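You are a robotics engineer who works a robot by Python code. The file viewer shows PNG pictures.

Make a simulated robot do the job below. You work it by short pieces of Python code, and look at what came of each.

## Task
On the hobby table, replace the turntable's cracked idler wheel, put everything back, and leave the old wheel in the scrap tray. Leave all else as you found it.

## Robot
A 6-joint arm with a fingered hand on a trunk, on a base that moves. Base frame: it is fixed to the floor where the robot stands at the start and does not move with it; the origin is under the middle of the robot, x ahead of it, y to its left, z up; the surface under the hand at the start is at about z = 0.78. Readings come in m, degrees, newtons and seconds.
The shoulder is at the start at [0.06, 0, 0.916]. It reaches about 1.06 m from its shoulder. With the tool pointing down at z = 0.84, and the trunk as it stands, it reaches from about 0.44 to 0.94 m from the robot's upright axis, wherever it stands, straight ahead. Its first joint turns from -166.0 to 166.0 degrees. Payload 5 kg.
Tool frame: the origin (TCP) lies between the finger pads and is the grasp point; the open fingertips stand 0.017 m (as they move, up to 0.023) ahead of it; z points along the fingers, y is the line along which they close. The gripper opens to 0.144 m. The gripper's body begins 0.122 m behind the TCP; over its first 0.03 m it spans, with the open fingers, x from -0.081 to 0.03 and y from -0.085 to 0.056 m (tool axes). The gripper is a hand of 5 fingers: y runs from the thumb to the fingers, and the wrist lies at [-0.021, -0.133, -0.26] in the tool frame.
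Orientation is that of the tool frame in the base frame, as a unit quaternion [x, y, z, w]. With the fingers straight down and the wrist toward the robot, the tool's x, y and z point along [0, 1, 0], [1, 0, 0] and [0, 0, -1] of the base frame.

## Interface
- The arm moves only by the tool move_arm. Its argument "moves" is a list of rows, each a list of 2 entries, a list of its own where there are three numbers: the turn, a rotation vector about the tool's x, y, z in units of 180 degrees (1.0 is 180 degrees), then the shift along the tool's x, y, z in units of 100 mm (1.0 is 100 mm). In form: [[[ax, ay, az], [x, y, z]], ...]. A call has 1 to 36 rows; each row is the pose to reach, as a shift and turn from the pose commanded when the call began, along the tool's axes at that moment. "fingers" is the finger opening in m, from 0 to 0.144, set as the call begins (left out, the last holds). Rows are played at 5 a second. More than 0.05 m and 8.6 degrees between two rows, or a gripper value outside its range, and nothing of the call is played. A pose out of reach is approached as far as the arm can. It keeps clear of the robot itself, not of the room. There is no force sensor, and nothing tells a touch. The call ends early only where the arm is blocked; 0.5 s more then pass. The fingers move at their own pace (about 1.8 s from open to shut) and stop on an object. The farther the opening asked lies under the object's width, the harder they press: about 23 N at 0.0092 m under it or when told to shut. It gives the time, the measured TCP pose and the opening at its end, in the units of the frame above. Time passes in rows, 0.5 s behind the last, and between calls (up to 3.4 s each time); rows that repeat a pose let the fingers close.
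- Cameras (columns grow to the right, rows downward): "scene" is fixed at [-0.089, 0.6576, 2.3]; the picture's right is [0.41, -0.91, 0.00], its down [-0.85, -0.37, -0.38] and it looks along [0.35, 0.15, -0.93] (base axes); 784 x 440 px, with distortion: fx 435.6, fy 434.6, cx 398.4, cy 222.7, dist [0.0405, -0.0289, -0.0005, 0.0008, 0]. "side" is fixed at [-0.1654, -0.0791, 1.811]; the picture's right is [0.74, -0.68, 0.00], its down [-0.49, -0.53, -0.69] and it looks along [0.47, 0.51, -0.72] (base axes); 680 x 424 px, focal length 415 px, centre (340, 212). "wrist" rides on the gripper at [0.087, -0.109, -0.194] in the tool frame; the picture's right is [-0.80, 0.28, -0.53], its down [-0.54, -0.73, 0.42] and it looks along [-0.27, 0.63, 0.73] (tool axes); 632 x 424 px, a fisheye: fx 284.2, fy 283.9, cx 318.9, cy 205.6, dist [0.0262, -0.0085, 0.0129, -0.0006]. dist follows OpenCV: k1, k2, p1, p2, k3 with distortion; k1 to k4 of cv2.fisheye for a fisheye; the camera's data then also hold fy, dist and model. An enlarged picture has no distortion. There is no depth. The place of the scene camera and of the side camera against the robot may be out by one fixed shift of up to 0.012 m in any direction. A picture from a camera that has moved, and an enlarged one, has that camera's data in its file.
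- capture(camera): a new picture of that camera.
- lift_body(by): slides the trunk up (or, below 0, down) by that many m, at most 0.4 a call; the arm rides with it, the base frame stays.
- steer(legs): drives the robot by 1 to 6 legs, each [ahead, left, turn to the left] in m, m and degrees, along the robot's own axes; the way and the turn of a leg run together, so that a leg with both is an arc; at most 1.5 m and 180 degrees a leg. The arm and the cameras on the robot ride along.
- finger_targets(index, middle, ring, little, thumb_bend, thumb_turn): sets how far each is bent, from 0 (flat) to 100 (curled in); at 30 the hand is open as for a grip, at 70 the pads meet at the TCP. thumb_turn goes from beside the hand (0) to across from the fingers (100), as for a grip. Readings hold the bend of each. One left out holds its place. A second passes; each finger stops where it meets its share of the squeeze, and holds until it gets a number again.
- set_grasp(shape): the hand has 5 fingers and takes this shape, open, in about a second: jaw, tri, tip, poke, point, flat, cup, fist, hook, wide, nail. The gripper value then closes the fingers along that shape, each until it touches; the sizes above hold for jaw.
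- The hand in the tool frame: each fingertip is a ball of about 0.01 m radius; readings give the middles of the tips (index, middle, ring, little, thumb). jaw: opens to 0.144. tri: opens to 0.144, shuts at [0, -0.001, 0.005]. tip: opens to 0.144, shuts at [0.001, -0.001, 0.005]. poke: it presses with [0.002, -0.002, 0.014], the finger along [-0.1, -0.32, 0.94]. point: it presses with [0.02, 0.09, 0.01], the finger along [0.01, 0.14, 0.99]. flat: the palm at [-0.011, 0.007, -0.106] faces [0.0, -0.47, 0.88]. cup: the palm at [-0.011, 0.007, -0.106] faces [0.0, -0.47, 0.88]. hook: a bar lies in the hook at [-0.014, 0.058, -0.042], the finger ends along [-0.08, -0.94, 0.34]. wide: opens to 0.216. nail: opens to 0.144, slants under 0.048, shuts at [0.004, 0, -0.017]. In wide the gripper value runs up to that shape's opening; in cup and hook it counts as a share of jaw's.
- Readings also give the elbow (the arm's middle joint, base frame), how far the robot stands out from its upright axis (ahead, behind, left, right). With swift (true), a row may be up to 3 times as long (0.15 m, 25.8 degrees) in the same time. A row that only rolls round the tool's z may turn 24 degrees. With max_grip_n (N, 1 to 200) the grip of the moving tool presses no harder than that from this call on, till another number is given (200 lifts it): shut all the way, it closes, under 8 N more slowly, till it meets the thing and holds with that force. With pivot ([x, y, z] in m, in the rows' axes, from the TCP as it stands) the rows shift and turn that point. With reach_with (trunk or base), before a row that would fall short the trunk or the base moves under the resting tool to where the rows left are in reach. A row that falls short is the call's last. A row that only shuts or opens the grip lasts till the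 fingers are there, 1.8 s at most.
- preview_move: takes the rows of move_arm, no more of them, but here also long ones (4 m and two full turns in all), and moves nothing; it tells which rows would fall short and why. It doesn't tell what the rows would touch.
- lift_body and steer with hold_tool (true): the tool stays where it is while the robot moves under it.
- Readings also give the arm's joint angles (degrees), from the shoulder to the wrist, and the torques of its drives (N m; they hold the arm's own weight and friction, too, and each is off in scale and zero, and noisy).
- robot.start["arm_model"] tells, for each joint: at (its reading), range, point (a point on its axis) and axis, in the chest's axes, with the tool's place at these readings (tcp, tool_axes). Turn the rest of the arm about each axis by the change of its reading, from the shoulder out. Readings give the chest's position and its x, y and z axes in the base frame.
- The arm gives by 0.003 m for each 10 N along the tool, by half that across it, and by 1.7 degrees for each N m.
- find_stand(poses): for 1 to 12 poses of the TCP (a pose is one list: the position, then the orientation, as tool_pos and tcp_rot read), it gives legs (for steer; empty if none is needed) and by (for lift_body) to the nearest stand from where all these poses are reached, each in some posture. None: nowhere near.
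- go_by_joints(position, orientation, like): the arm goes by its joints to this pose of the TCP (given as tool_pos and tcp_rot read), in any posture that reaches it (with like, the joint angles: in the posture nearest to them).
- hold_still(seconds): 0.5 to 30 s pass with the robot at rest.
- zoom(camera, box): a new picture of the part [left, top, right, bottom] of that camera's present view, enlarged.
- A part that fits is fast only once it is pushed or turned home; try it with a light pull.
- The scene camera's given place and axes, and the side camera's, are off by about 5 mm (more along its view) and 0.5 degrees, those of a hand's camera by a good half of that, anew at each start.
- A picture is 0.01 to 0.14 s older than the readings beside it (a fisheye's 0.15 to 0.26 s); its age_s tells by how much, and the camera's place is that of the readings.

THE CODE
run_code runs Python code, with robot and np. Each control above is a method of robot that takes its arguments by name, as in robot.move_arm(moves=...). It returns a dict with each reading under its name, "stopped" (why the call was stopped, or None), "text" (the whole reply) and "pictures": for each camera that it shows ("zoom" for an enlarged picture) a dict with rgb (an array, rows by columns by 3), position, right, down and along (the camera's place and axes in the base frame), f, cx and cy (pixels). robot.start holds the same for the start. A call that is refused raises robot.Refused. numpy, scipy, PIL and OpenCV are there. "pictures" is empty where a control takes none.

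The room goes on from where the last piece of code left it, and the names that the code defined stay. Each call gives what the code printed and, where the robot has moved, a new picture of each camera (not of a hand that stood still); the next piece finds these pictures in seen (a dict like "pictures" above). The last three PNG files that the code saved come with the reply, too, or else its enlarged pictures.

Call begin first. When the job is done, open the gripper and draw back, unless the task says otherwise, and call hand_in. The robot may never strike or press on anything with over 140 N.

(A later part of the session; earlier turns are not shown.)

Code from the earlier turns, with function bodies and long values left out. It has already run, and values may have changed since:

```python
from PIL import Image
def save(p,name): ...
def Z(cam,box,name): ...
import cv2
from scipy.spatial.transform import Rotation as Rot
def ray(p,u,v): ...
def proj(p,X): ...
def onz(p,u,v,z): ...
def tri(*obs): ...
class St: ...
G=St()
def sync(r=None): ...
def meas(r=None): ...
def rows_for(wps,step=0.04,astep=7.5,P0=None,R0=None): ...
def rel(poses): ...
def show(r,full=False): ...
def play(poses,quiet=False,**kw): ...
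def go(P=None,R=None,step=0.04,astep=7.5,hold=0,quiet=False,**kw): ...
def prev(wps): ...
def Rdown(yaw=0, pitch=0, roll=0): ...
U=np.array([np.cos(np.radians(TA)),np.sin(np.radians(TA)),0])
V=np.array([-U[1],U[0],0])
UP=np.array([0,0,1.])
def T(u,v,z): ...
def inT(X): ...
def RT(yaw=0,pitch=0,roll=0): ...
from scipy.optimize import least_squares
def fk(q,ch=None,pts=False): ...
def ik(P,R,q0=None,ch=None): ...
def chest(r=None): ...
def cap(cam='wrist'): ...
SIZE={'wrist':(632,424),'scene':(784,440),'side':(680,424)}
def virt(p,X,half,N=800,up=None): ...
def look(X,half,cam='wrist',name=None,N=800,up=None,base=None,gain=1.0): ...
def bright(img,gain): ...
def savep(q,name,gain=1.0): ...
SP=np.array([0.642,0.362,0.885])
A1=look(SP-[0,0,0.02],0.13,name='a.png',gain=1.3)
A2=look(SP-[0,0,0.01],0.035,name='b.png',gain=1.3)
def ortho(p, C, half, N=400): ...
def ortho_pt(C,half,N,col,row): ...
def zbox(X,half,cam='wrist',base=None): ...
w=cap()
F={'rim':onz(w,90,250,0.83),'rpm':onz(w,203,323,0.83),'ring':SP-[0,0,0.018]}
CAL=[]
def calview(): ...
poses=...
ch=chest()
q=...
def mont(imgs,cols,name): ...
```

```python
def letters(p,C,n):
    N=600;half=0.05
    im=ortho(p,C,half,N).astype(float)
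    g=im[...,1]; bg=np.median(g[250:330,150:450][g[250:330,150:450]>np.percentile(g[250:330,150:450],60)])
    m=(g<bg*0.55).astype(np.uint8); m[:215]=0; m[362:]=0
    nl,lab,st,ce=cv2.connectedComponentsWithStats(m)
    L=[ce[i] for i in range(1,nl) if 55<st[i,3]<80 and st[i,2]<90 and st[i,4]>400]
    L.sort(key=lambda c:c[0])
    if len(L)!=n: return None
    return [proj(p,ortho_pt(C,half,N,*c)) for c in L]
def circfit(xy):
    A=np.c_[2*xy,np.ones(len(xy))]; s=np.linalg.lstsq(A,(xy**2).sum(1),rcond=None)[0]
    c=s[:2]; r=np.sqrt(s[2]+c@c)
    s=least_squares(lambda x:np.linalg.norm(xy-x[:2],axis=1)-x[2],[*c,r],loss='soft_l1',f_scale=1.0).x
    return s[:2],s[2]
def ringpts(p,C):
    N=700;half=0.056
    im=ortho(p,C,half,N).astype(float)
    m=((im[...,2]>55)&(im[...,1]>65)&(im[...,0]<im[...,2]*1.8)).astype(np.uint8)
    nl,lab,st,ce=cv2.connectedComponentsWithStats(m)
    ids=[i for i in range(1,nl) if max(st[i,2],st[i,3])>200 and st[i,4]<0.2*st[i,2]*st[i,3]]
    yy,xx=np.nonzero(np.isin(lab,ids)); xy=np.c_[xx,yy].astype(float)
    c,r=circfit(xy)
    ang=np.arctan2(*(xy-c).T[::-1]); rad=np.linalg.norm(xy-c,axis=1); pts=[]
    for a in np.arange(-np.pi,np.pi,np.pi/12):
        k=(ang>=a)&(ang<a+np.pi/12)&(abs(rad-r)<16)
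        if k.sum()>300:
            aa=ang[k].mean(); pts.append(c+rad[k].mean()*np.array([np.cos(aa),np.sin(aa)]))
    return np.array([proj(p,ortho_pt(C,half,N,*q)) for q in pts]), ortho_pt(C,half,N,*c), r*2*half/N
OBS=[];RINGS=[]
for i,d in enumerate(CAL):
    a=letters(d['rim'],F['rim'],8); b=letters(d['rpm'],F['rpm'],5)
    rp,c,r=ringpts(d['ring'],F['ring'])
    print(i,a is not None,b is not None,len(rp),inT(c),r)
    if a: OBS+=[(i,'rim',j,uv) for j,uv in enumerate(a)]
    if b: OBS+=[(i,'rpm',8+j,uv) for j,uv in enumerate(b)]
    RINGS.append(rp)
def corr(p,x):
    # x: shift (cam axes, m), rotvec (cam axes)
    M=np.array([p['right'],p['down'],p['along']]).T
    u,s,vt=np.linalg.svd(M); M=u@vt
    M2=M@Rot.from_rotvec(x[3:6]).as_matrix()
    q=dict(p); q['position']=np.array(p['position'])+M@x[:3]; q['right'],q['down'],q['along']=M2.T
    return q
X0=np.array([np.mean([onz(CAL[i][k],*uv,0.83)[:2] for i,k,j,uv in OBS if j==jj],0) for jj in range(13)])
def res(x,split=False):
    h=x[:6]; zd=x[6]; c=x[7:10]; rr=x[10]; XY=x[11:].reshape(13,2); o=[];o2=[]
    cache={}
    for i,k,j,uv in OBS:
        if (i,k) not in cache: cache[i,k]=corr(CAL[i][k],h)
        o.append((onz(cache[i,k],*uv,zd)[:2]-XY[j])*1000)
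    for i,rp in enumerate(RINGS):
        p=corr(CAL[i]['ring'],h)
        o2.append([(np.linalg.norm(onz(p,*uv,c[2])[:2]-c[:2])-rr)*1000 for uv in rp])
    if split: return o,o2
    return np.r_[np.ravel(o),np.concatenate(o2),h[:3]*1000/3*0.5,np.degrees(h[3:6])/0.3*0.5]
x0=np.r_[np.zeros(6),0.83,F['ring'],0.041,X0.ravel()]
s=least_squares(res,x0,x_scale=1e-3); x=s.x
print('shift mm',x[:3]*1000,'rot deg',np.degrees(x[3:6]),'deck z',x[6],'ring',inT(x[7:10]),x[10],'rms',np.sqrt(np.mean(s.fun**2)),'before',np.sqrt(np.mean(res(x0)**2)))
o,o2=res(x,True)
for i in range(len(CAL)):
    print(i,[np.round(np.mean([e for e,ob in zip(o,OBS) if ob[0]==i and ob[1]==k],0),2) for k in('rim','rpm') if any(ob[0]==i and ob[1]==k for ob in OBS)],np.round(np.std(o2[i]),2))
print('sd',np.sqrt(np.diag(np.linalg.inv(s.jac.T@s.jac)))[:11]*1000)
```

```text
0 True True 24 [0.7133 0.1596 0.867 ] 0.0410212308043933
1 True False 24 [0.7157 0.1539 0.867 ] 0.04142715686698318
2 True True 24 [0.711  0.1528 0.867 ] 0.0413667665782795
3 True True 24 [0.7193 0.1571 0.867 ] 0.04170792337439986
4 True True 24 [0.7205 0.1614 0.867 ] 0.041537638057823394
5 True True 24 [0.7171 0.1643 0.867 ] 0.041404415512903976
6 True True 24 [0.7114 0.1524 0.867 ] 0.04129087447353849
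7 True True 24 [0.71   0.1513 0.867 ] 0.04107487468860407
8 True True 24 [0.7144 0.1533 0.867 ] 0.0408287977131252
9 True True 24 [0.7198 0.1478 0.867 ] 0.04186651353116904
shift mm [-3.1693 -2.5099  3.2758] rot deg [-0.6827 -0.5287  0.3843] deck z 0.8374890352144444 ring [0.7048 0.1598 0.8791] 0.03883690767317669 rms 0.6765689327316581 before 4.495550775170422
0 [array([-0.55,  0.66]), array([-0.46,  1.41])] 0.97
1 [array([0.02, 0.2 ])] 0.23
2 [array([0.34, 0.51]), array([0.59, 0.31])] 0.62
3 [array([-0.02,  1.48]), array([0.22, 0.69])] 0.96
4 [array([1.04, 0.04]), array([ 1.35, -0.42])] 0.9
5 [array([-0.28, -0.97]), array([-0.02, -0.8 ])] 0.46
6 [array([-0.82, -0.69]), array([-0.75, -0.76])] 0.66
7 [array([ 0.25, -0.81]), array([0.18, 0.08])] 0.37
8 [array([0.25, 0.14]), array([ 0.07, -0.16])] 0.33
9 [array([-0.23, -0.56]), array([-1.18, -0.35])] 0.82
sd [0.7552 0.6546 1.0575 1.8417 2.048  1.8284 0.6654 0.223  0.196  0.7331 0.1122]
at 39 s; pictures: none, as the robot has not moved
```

```python
HE=x[:6].copy(); ZD=x[6]; RC=x[7:10].copy(); RR=x[10]; LET=np.c_[x[11:].reshape(13,2),np.full(13,ZD)]
def fix(p):
    return corr(p,HE) if p.get('cam','wrist')=='wrist' and not p.get('fixed') else p
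def cap(cam='wrist'):
    p=robot.capture(camera=cam)['pictures'][cam]; p['cam']=cam
    if cam=='wrist': p=corr(p,HE)
    p['fixed']=True; p['tool']=meas()
    return p
def zoomc(cam,box):
    p=robot.zoom(camera=cam,box=box)['pictures']['zoom']; p['cam']=cam
    if cam=='wrist': p=corr(p,HE)
    p['fixed']=True; p['tool']=meas()
    return p
def zbox(X,half,cam='wrist',base=None):
    b=base or cap(cam)
    o=np.array(b['position']); a=np.array(X)-o; a/=np.linalg.norm(a)
    rt=np.cross(a,U if abs(a@U)<0.9 else UP); rt/=np.linalg.norm(rt); dn=np.cross(a,rt)
    pts=proj(b,[np.array(X)+half*(np.cos(t)*rt+np.sin(t)*dn) for t in np.linspace(0,6.28,16)])
    w,h=SIZE[cam]; c=proj(b,X)
    if not(3<c[0]<w-3 and 3<c[1]<h-3): return None
    box=[int(max(0,np.floor(pts[:,0].min()))),int(max(0,np.floor(pts[:,1].min()))),int(min(w,np.ceil(pts[:,0].max()))),int(min(h,np.ceil(pts[:,1].max())))]
    return zoomc(cam,box)
def look(X,half,cam='wrist',name=None,N=800,up=None,base=None,gain=1.3):
    z=zbox(X,half*1.15,cam,base)
    q=virt(z,X,half,N,up); q['raw']=z; q['tool']=meas(); q['cam']=cam; q['fixed']=True
    if name: savep(q,name,gain)
    return q
def circle(C,r,n=120,nrm=None):
    t=np.linspace(0,2*np.pi,n)
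    if nrm is None: a,b=U,V
    else:
        a=np.cross(V,nrm); a/=np.linalg.norm(a); b=np.cross(nrm,a)
    return np.array(C)+r*(np.cos(t)[:,None]*a+np.sin(t)[:,None]*b)
def overlay(q,items,name=None,gain=1.3):
    im=np.ascontiguousarray(bright(q['rgb'],gain).copy())
    cols=[(255,0,0),(0,255,0),(0,160,255),(255,255,0),(255,0,255),(0,255,255)]
    for i,it in enumerate(items):
        pts=np.atleast_2d(proj(q,it))
        for p_ in pts:
            if np.all(np.abs(p_)<5000): cv2.circle(im,(int(p_[0]*8),int(p_[1]*8)),8 if len(pts)>8 else 24,cols[i%6],-1 if len(pts)>8 else 1,cv2.LINE_AA,3)
    if name: Image.fromarray(im).save(name)
    return im
def at(C,z): return np.array([C[0],C[1],z])
B1=look(RC-[0,0,0.01],0.12,N=1000)
overlay(B1,[circle(RC,RR),circle(at(RC,RC[2]),0.0875),circle(at(RC,RC[2]-0.002),0.095),circle(at(RC,RC[2]-0.006),0.1),circle(at(RC,RC[2]-0.03),0.1)],'a.png')
B2=look(RC+T(-0.07,0.07,-0.02),0.05,N=900)
overlay(B2,[circle(RC,RR),circle(at(RC,RC[2]),0.0875,300),circle(at(RC,RC[2]-0.002),0.095,300),circle(at(RC,RC[2]-0.006),0.1,300),circle(at(RC,RC[2]-0.03),0.1,300)],'b.png')
```

```text
at 39 s; pictures: a.png, b.png
```

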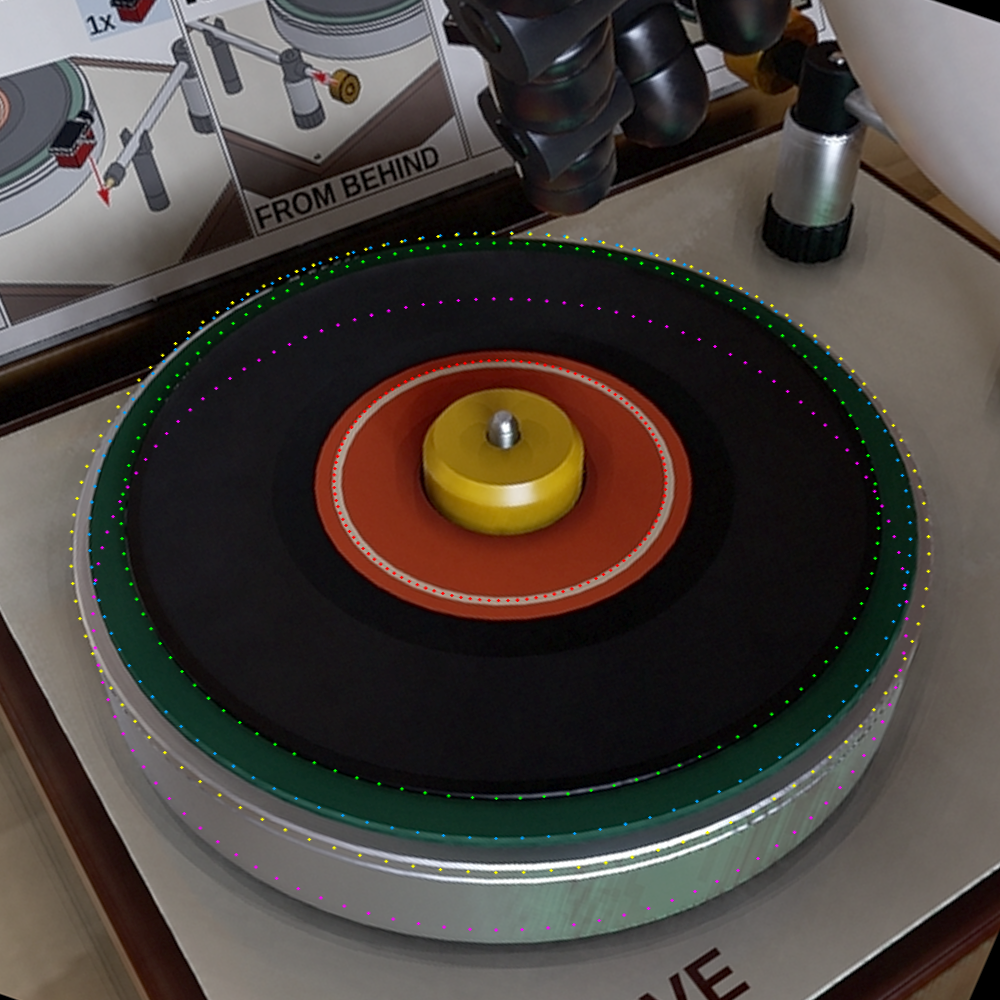

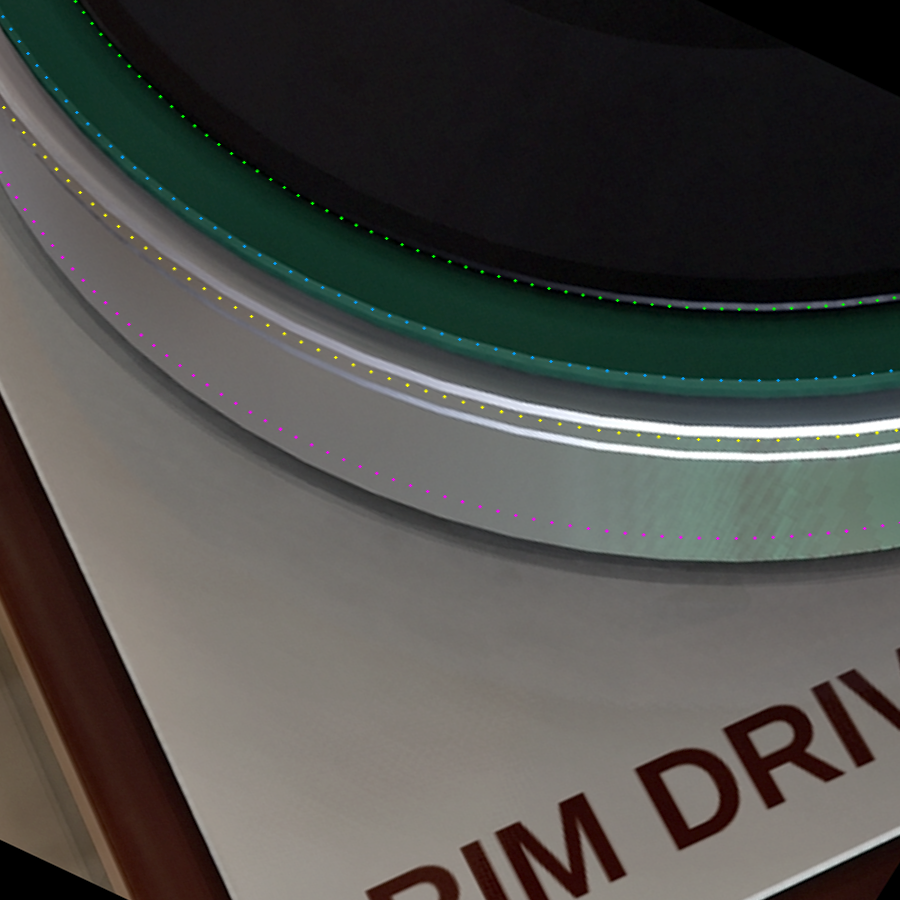

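```python
RB=np.array([0.522,0.60,0.825])
C1=look(RB,0.08,name='a.png')
go(T(0.68,0.30,0.99),RT(0,0,0),hold=3)
C2=look(RB,0.08,name='b.png')
C3=look(T(0.85,0.45,0.8),0.16,name='c.png')
```

```text
t 40.9 pos [0.5616 0.4894 0.9908] err mm [1.5751 0.7568 0.8   ] rot err [ 0.07  0.09 -0.05] w 0.1438 stopped None
at 41 s; pictures: scene, wrist, side, a.png, b.png, c.png
```

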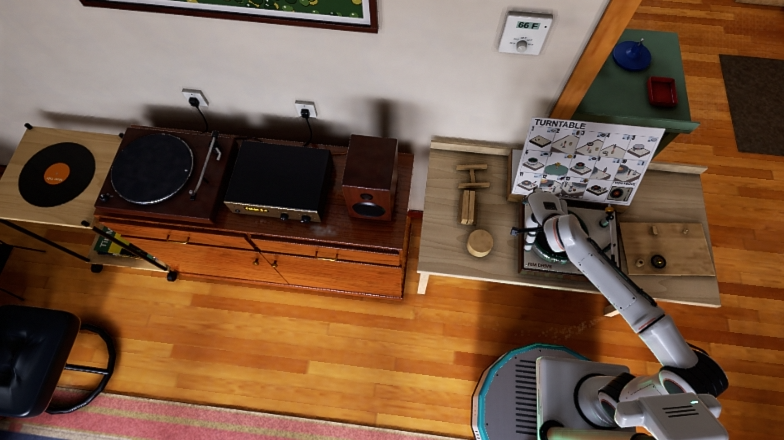

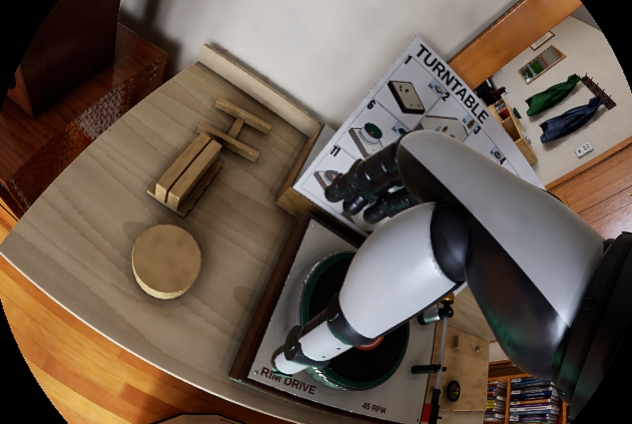

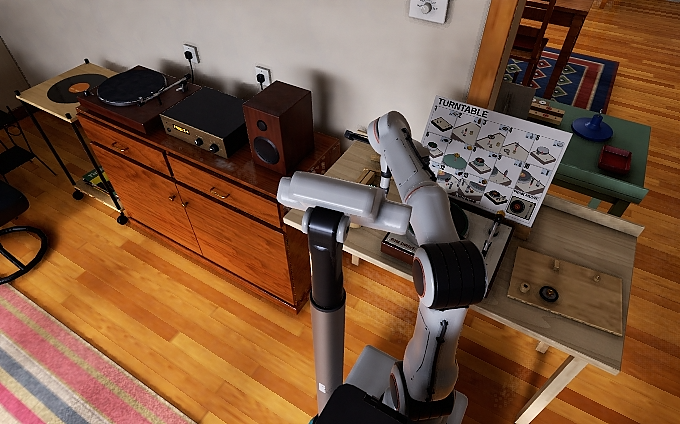

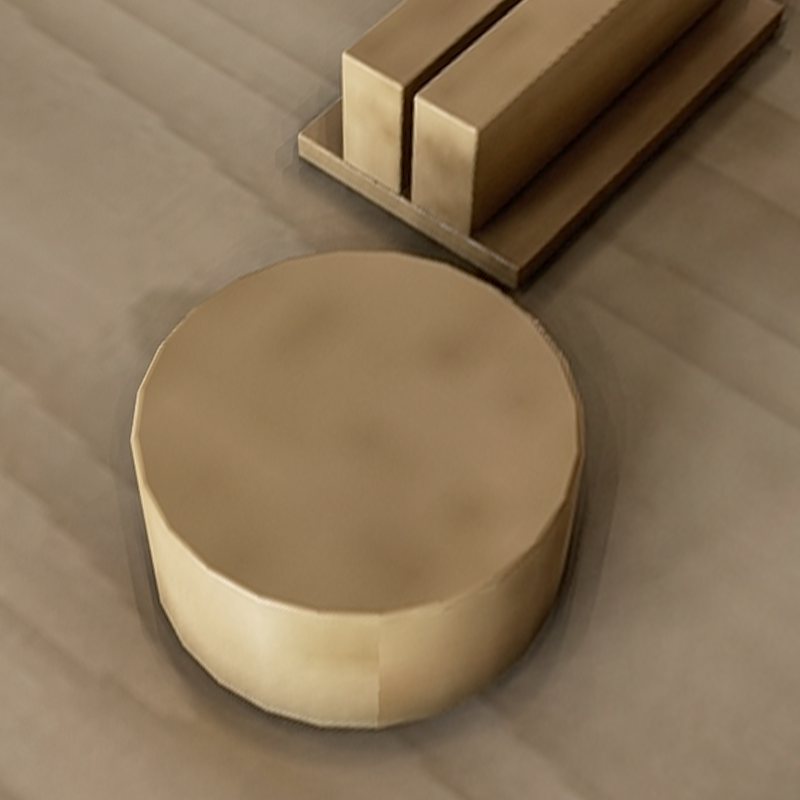

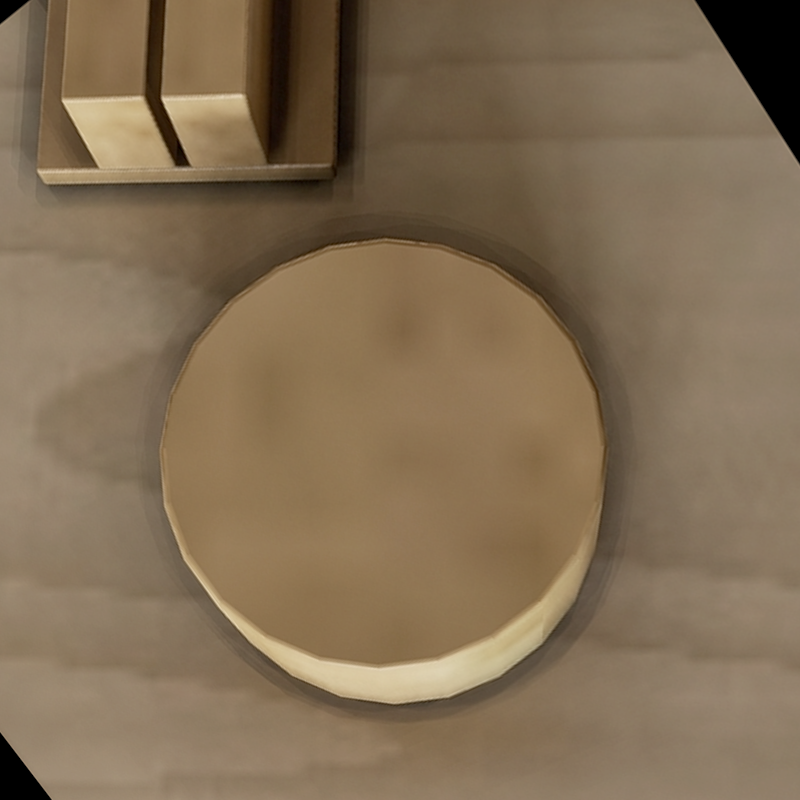

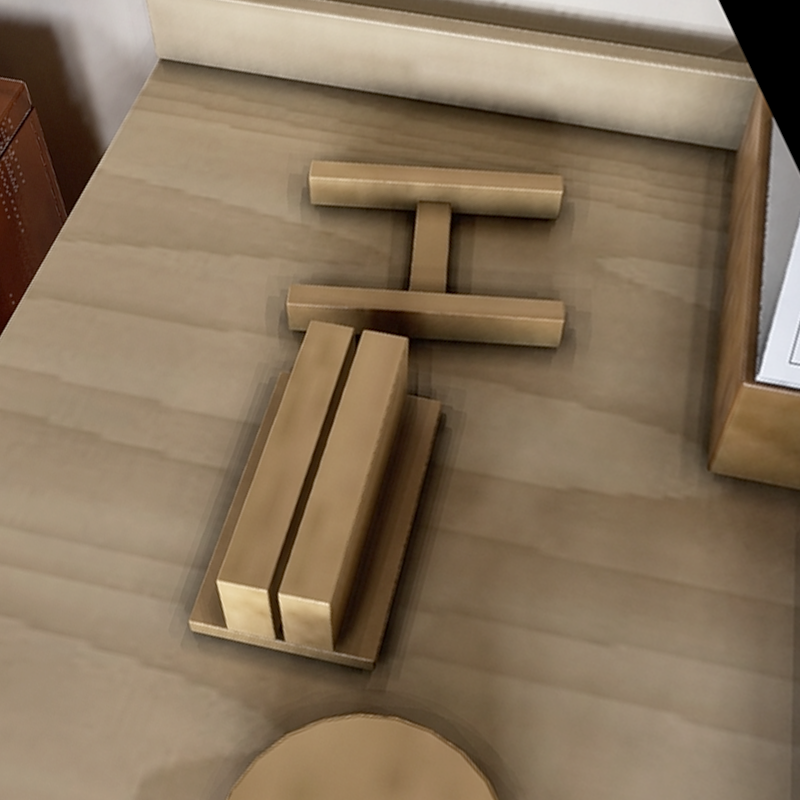

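```python
def fitcirc3(obs,c0,r0):
    def f(x): return np.array([np.linalg.norm(onz(p,u,v,x[2])[:2]-x[:2])-x[3] for p,pts in obs for u,v in pts])*1000
    s=least_squares(f,[*c0,r0],x_scale=1e-3); return s.x[:3],s.x[3],np.std(s.fun)
c,r,e=fitcirc3([(C1,[(133,438),(162,345),(262,266),(372,250),(486,283),(570,375),(584,440),(545,552),(440,607),(322,616),(215,585),(150,500)]),
 (C2,[(162,447),(190,345),(275,268),(386,238),(498,266),(577,340),(606,447),(577,560),(497,638),(383,665),(273,637),(188,560)])],RB,0.045)
print('round top',inT(c),r,e); RB=c
for n,a,b in [('slot TFL',(343,53),(62,98)),('slot TFR',(478,130),(245,95)),('base FL top',(299,135),(38,169)),('base FR top',(518,268),(334,165)),('base FR bot',(518,287),(334,179)),('base FL bot',(300,155),(44,185))]:
    X,e=tri((C1,*a),(C2,*b)); print(n,inT(X),e*1000)
w=cap()
print('plinth corner',inT(onz(w,231,378,0.835)),inT(onz(w,306,213,0.835)))
print('table corner',inT(onz(w,0,252,0.778)),inT(onz(w,120,365,0.778)),inT(onz(w,198,60,0.778)))
```

```text
round top [0.6679 0.421  0.8239] 0.04454769197006981 0.6111102894537884
slot TFL [0.7465 0.49   0.8233] [0.4412 0.4412]
slot TFR [0.7453 0.4501 0.8245] [0.6152 0.6152]
base FL top [0.7463 0.5054 0.786 ] [0.3274 0.3274]
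base FR top [0.744  0.4354 0.7883] [0.3608 0.3608]
base FR bot [0.7447 0.436  0.7797] [0.9533 0.9533]
base FL bot [0.7457 0.5055 0.7789] [0.8108 0.8108]
plinth corner [0.5714 0.2902 0.835 ] [0.8337 0.2814 0.835 ]
table corner [0.5466 0.6313 0.778 ] [0.5206 0.4124 0.778 ] [1.0632 0.63   0.778 ]
at 41 s; pictures: none, as the robot has not moved
```

```python
print('slot far',inT(onz(C3,310,322,0.824)),inT(onz(C3,408,337,0.824)),'near',inT(onz(C3,217,581,0.824)),inT(onz(C3,330,603,0.824)))
go(T(0.69,0.15,1.0),RT(0,0,0))
r=robot.set_grasp(shape='wide'); G.last=r; show(r,True)
for w_ in (0.216,0.205,0.2,0.19,0.18,0.216):
    r=go(hold=3,fingers=w_,quiet=True); print(w_,r['width'],r['bend'],r['fingertips'])
```

```text
slot far [0.8622 0.4888 0.824 ] [0.863  0.4495 0.824 ] near [0.7452 0.4899 0.824 ] [0.7454 0.4507 0.824 ]
t 42.2 pos [0.6151 0.3463 0.9996] err mm [ 0.9213 -2.1028 -0.4   ] rot err [0.36 0.3  0.11] w 0.1438 stopped None
t 43.1 pos [0.6156 0.3476 0.9989] err mm [ 1.4213 -0.8028 -1.1   ] rot err [ 0.16  0.02 -0.05] w 0.2149 stopped None
 joints [-19.4, -11.1, 0.0, 107.1, -30.9, 56.5, 11.1] tq [0.59, -24.01, -0.38, -25.48, -0.84, -2.84, 0.18]
 bend [14.0, 15.0, 12.0, 0.0, 0.0, 100.0] tips [[0.0091, 0.1164, -0.0244], [-0.0156, 0.1172, -0.0234], [-0.0394, 0.1186, -0.0289], [-0.0648, 0.1106, -0.0543], [0.0004, -0.1203, -0.0227]]
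0.216 0.2159 [14.0, 15.0, 12.0, 0.0, 0.0, 100.0] [[0.0091, 0.1173, -0.0249], [-0.0166, 0.1178, -0.0235], [-0.0399, 0.1188, -0.0302], [-0.0652, 0.1114, -0.0548], [0.0004, -0.1203, -0.0227]]
0.205 0.2066 [17.0, 18.0, 15.0, 1.0, 0.0, 100.0] [[0.0086, 0.1121, -0.0195], [-0.0161, 0.1137, -0.0183], [-0.0392, 0.1136, -0.0239], [-0.0641, 0.1082, -0.0509], [0.0001, -0.1142, -0.0194]]
0.2 0.1992 [18.0, 19.0, 17.0, 4.0, 0.0, 100.0] [[0.0075, 0.11, -0.017], [-0.0158, 0.109, -0.0153], [-0.0388, 0.1113, -0.0213], [-0.0628, 0.1056, -0.0492], [-0.0005, -0.11, -0.0164]]
0.19 0.1898 [21.0, 21.0, 19.0, 10.0, 0.0, 100.0] [[0.0079, 0.1041, -0.0132], [-0.0158, 0.1057, -0.0115], [-0.0387, 0.1058, -0.0156], [-0.0624, 0.1022, -0.044], [0.0002, -0.1067, -0.0106]]
0.18 0.1802 [24.0, 23.0, 22.0, 13.0, 0.0, 100.0] [[0.0095, 0.1001, -0.0073], [-0.0162, 0.0995, -0.007], [-0.039, 0.1011, -0.0125], [-0.0625, 0.0965, -0.0397], [-0.0002, -0.1012, -0.0099]]
0.216 0.2152 [14.0, 15.0, 12.0, 0.0, 0.0, 100.0] [[0.0083, 0.117, -0.0249], [-0.0155, 0.1174, -0.0243], [-0.0391, 0.1176, -0.0302], [-0.0652, 0.1113, -0.0559], [-0.0005, -0.119, -0.0237]]
at 51 s; pictures: scene, wrist, side
```

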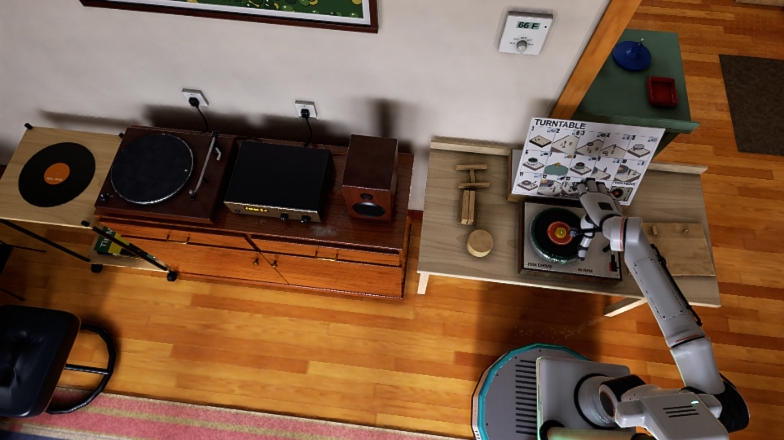

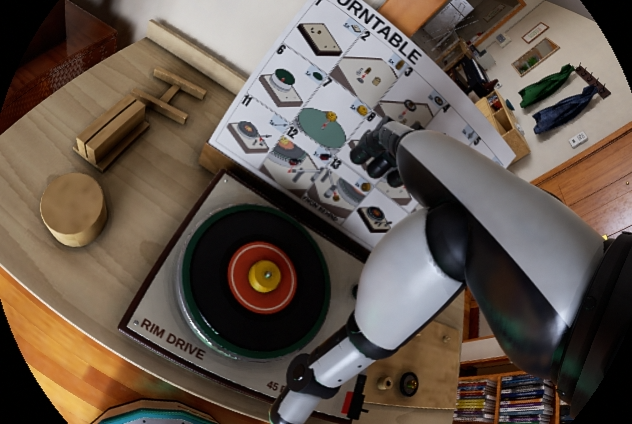

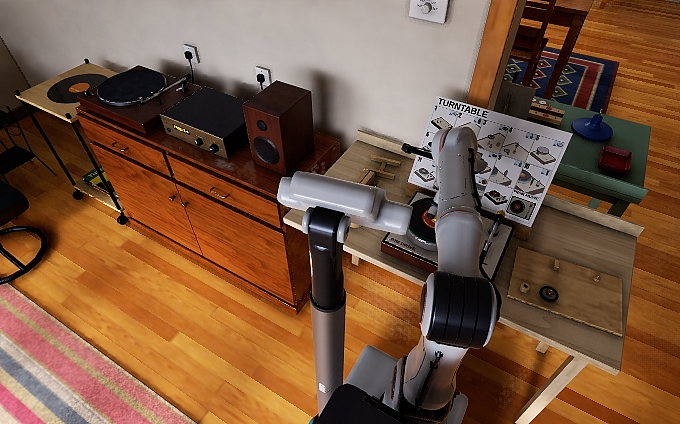

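```python
r=go(hold=3,fingers=0.2,quiet=True)
def toolplane(p,x0,yc,zc,half,N=800):
    P,R=p['tool']
    s=(np.arange(N)-(N-1)/2)*2*half/N
    yy,zz=np.meshgrid(s+yc,s+zc)
    X=P+R.apply(np.stack([np.full(yy.size,x0),yy.ravel(),zz.ravel()],1))
    m=proj(p,X).reshape(N,N,2).astype(np.float32)
    return cv2.remap(p['rgb'],m[...,0],m[...,1],cv2.INTER_CUBIC)
w=cap(); P,R=meas()
tips=P+R.apply(np.array(r['fingertips']))
q=look(tips[4]+[0,0,0.02],0.05); overlay(q,[tips],'a.png')
q=look(tips[0],0.05); overlay(q,[tips],'b.png',1.8)
ch=chest()
for R_ in [RT(0,-90,0)*Rot.from_euler('z',-90,degrees=True),RT(0,-90,0)*Rot.from_euler('z',90,degrees=True),RT(0,0,70),RT(0,0,-70),RT(-60,0,50),RT(60,0,-50)]:
    print(inT(R_.apply([1,0,0])),inT(R_.apply([0,1,0])),inT(R_.apply([0,0,1])),ik(T(0.7,0.15,1.15),R_,ch=ch))
```

```text
[-0.  0. -1.] [0. 1. 0.] [ 1. -0. -0.] (array([ -3.8671, -33.5254,   0.    , 136.6767, -58.4618, -41.6161, -14.4427]), np.float64(1.4514375145590139e-13))
[0. 0. 1.] [-0. -1.  0.] [ 1. -0. -0.] (array([ -49.127 ,   -8.4478,    0.    ,  123.132 , -125.6086,  105.2867,  172.    ]), np.float64(1.2183940657201595))
[0.     0.342  0.9397] [1. 0. 0.] [-0.      0.9397 -0.342 ] (array([ 15.3295, -10.3811,   0.    , 111.8372,  57.2787,  76.0454, -40.475 ]), np.float64(3.2130489890469817e-13))
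[ 0.      0.342  -0.9397] [1. 0. 0.] [ 0.     -0.9397 -0.342 ] (array([ -46.3386,   14.0102,    0.    ,   78.9515, -114.6456,  118.6174,  -21.9664]), np.float64(2.4652640633622026e-13))
[0.5567 0.3214 0.766 ] [ 0.5   -0.866  0.   ] [ 0.6634  0.383  -0.6428] (array([-32.3417, -24.5753,   0.    , 112.6329, -68.2004,  63.9429, 109.3163]), np.float64(1.6829167669652362e-13))
[-0.5567  0.3214 -0.766 ] [0.5   0.866 0.   ] [ 0.6634 -0.383  -0.6428] (array([-24.9248, -22.875 ,   0.    , 106.6994, -26.4628,  43.26  , -57.3155]), np.float64(1.4198657358495272e-13))
at 53 s; pictures: scene, wrist, side, a.png, b.png
```

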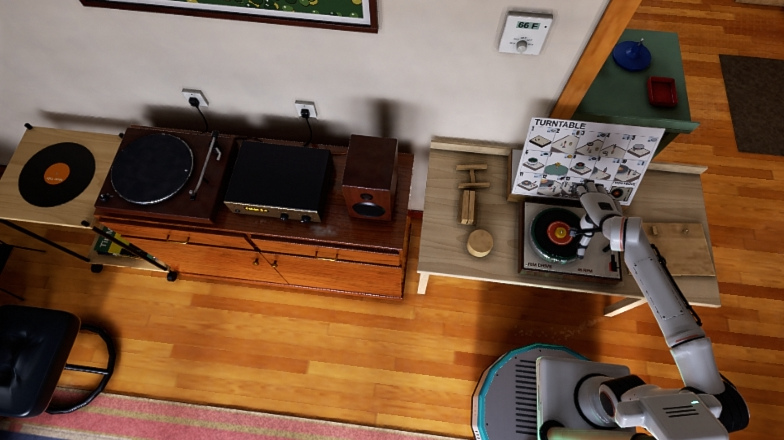

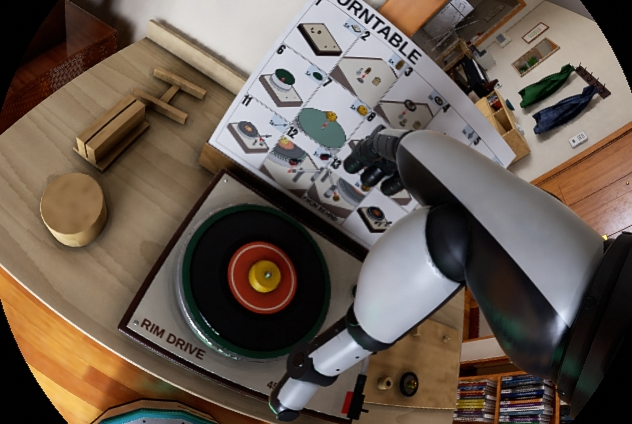

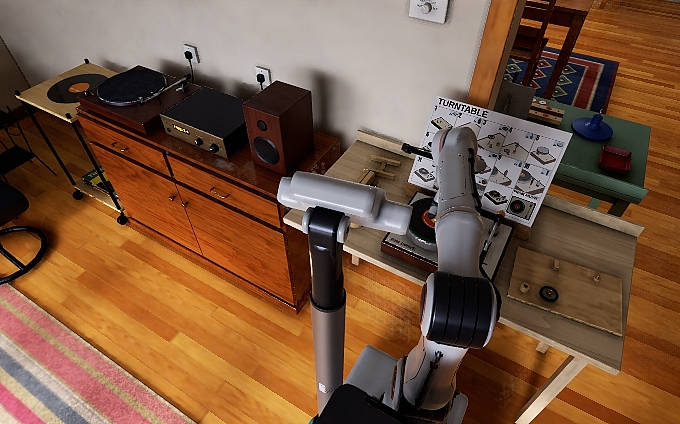

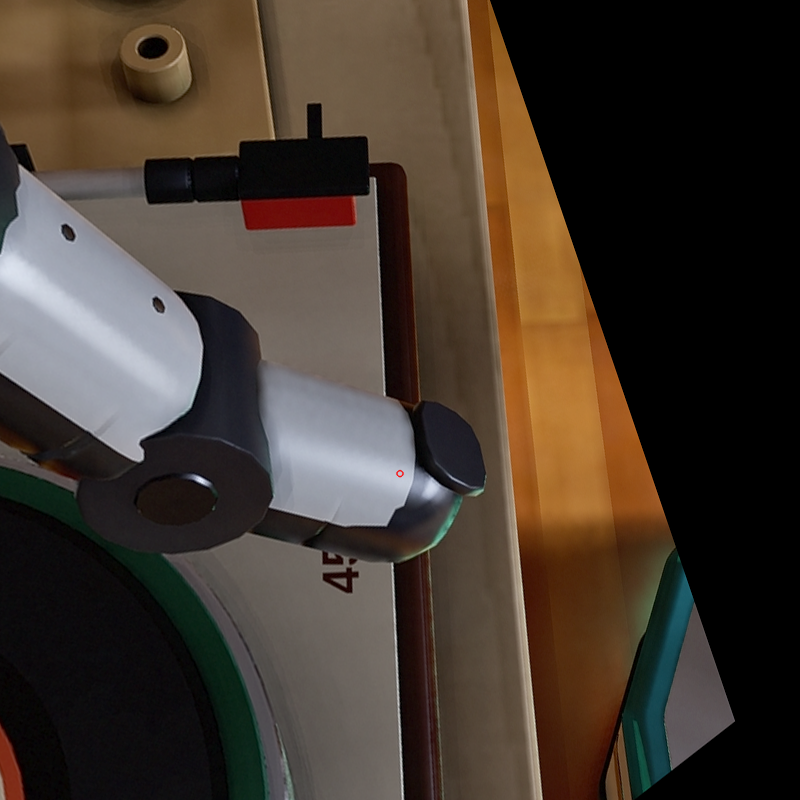

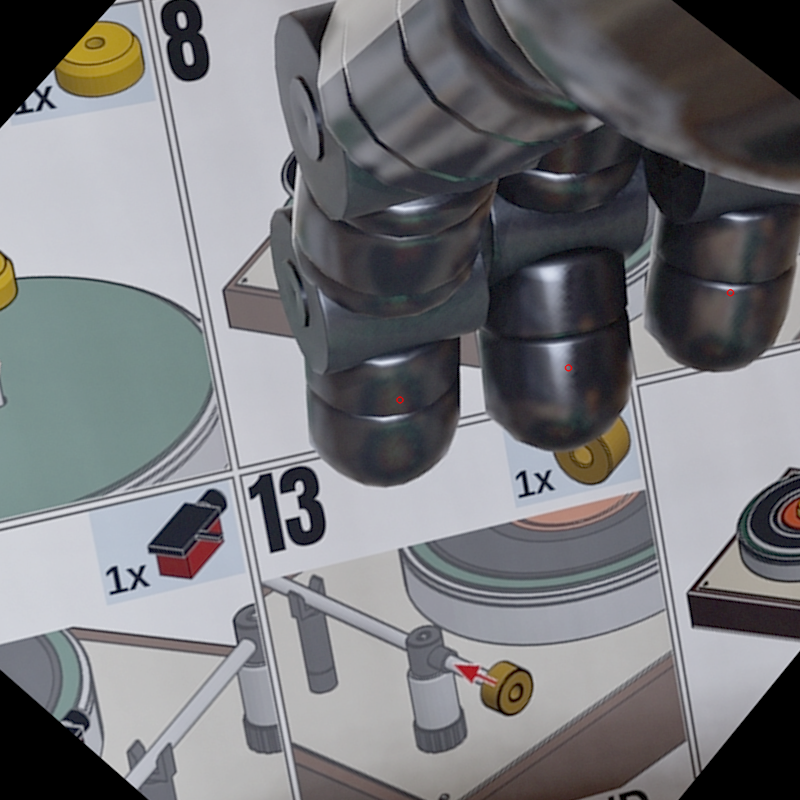

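```python
prev([(T(0.69,0.15,1.15),RT(0,0,0)),(T(0.70,0.2,1.15),RT(0,0,65))])
play(rows_for([(T(0.69,0.15,1.15),RT(0,0,0)),(T(0.70,0.2,1.15),RT(0,0,65))]))
def profile(name,cam='scene',x0=0.0,half=0.15,zc=-0.06):
    P,R=meas(); z=zbox(P+R.apply([0,0,zc]),half*1.1,cam)
    im=bright(toolplane(z,x0,0,zc,half,900),1.5).copy()
    for t in G.last['fingertips']:
        cv2.circle(im,(int(449.5+t[1]/half*450),int(449.5+(t[2]-zc)/half*450)),int(0.01/half*450),(255,0,0),1)
    Image.fromarray(im).save(name)
go(hold=2); profile('a.png')
```

```text
every row is in reach
fingertips at the last pose, as now bent (base frame): [[0.72, 0.42, 1.164], [0.722, 0.411, 1.142], [0.727, 0.398, 1.123], [0.733, 0.362, 1.113], [0.51, 0.351, 1.157]]
t 55.9 pos [0.6115 0.3996 1.1495] err mm [ 2.6424  0.4854 -0.5   ] rot err [ 0.19 -0.09 -0.01] w 0.2004 stopped None
t 57.3 pos [0.6116 0.3994 1.1491] err mm [ 2.7424  0.2854 -0.9   ] rot err [ 0.19 -0.09 -0.01] w 0.2004 stopped None
at 57 s; pictures: scene, wrist, side, a.png
```

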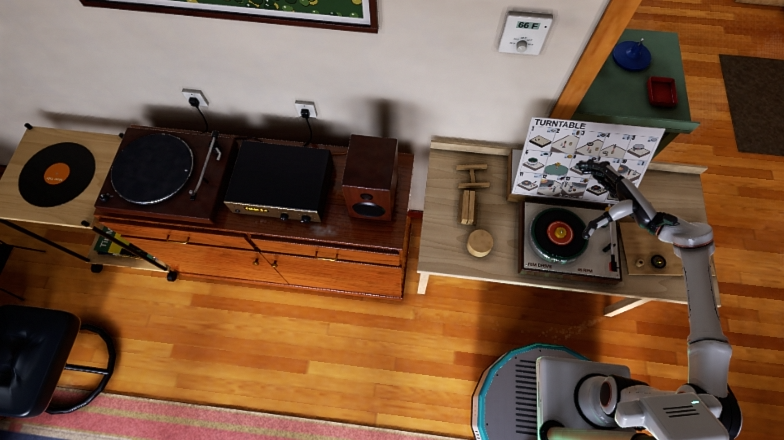

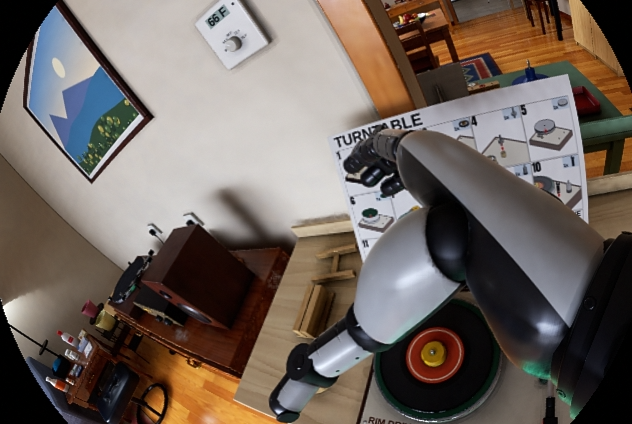

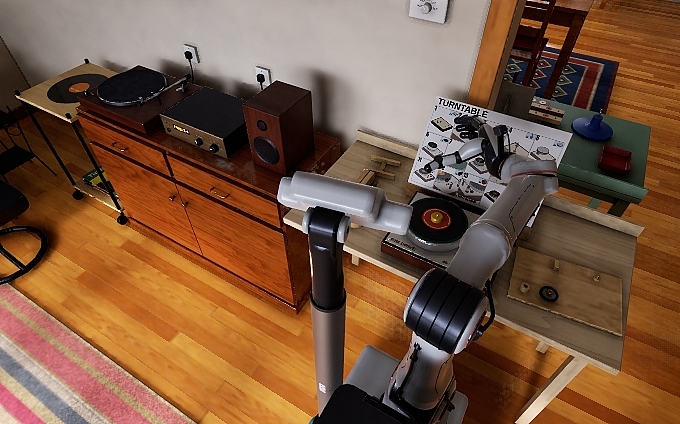

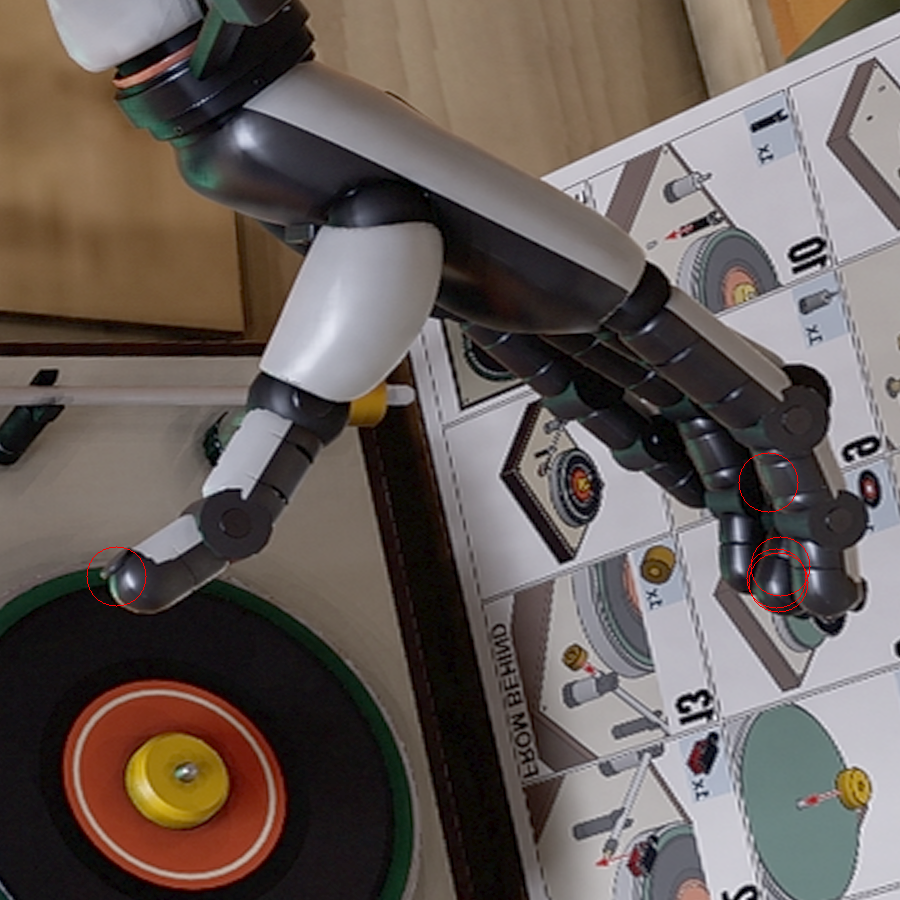

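```python
def prof(half=0.17,zc=-0.06,yc=0.02,N=600,cam='scene'):
    P,R=meas(); z=zbox(P+R.apply([0,yc,zc]),half*1.1,cam)
    z=dict(z); 
    im=bright(toolplane(z,0.004,yc,zc,half,N),1.5).copy()
    for t in [G.last['fingertips'][i] for i in (0,4)]:
        cv2.circle(im,(int(N/2+(t[1]-yc)/half*N/2),int(N/2+(t[2]-zc)/half*N/2)),int(0.01/half*N/2),(255,0,0),1)
    return im
ims=[]
for bf,bt in [(0,0),(5,10),(10,20),(15,30),(20,40),(25,50)]:
    r=robot.finger_targets(index=bf,middle=bf,ring=bf,little=bf,thumb_bend=bt,thumb_turn=100); G.last=r
    r=robot.hold_still(seconds=0.5); G.last=r
    print(bf,bt,r['bend'],r['fingertips'])
    ims.append(prof())
mont(ims,3,'a.png')
```

```text
0 0 [2.0, 13.0, 8.0, 0.0, 4.0, 94.0] [[0.0169, 0.1342, -0.0327], [-0.0148, 0.1239, -0.0127], [-0.0456, 0.1273, -0.0243], [-0.0759, 0.1079, -0.0521], [0.0027, -0.1093, -0.0089]]
5 10 [2.0, 5.0, 5.0, 5.0, 18.0, 99.0] [[0.0151, 0.1324, -0.0301], [-0.0149, 0.1407, -0.0184], [-0.0454, 0.1309, -0.0262], [-0.0726, 0.1037, -0.0472], [0.0013, -0.1049, -0.0073]]
10 20 [10.0, 10.0, 10.0, 7.0, 28.0, 97.0] [[0.014, 0.1207, -0.0189], [-0.0151, 0.1307, -0.0098], [-0.044, 0.1225, -0.0188], [-0.0707, 0.1019, -0.0442], [0.0009, -0.095, -0.0012]]
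15 30 [14.0, 15.0, 15.0, 13.0, 32.0, 99.0] [[0.0127, 0.1128, -0.0126], [-0.0151, 0.1188, -0.0042], [-0.0425, 0.113, -0.0114], [-0.0682, 0.0976, -0.0391], [-0.0001, -0.0834, 0.0026]]
20 40 [20.0, 20.0, 20.0, 20.0, 13.0, 100.0] [[0.0109, 0.1032, -0.0051], [-0.015, 0.107, 0.0012], [-0.0406, 0.1041, -0.0069], [-0.0656, 0.0912, -0.0341], [-0.0028, -0.0852, 0.0011]]
25 50 [26.0, 25.0, 25.0, 25.0, 36.0, 99.0] [[0.0107, 0.0905, 0.0006], [-0.0156, 0.0939, 0.0039], [-0.0403, 0.0937, -0.0032], [-0.0638, 0.0861, -0.0302], [-0.0014, -0.0631, 0.0045]]
at 68 s; pictures: scene, wrist, side, a.png
```

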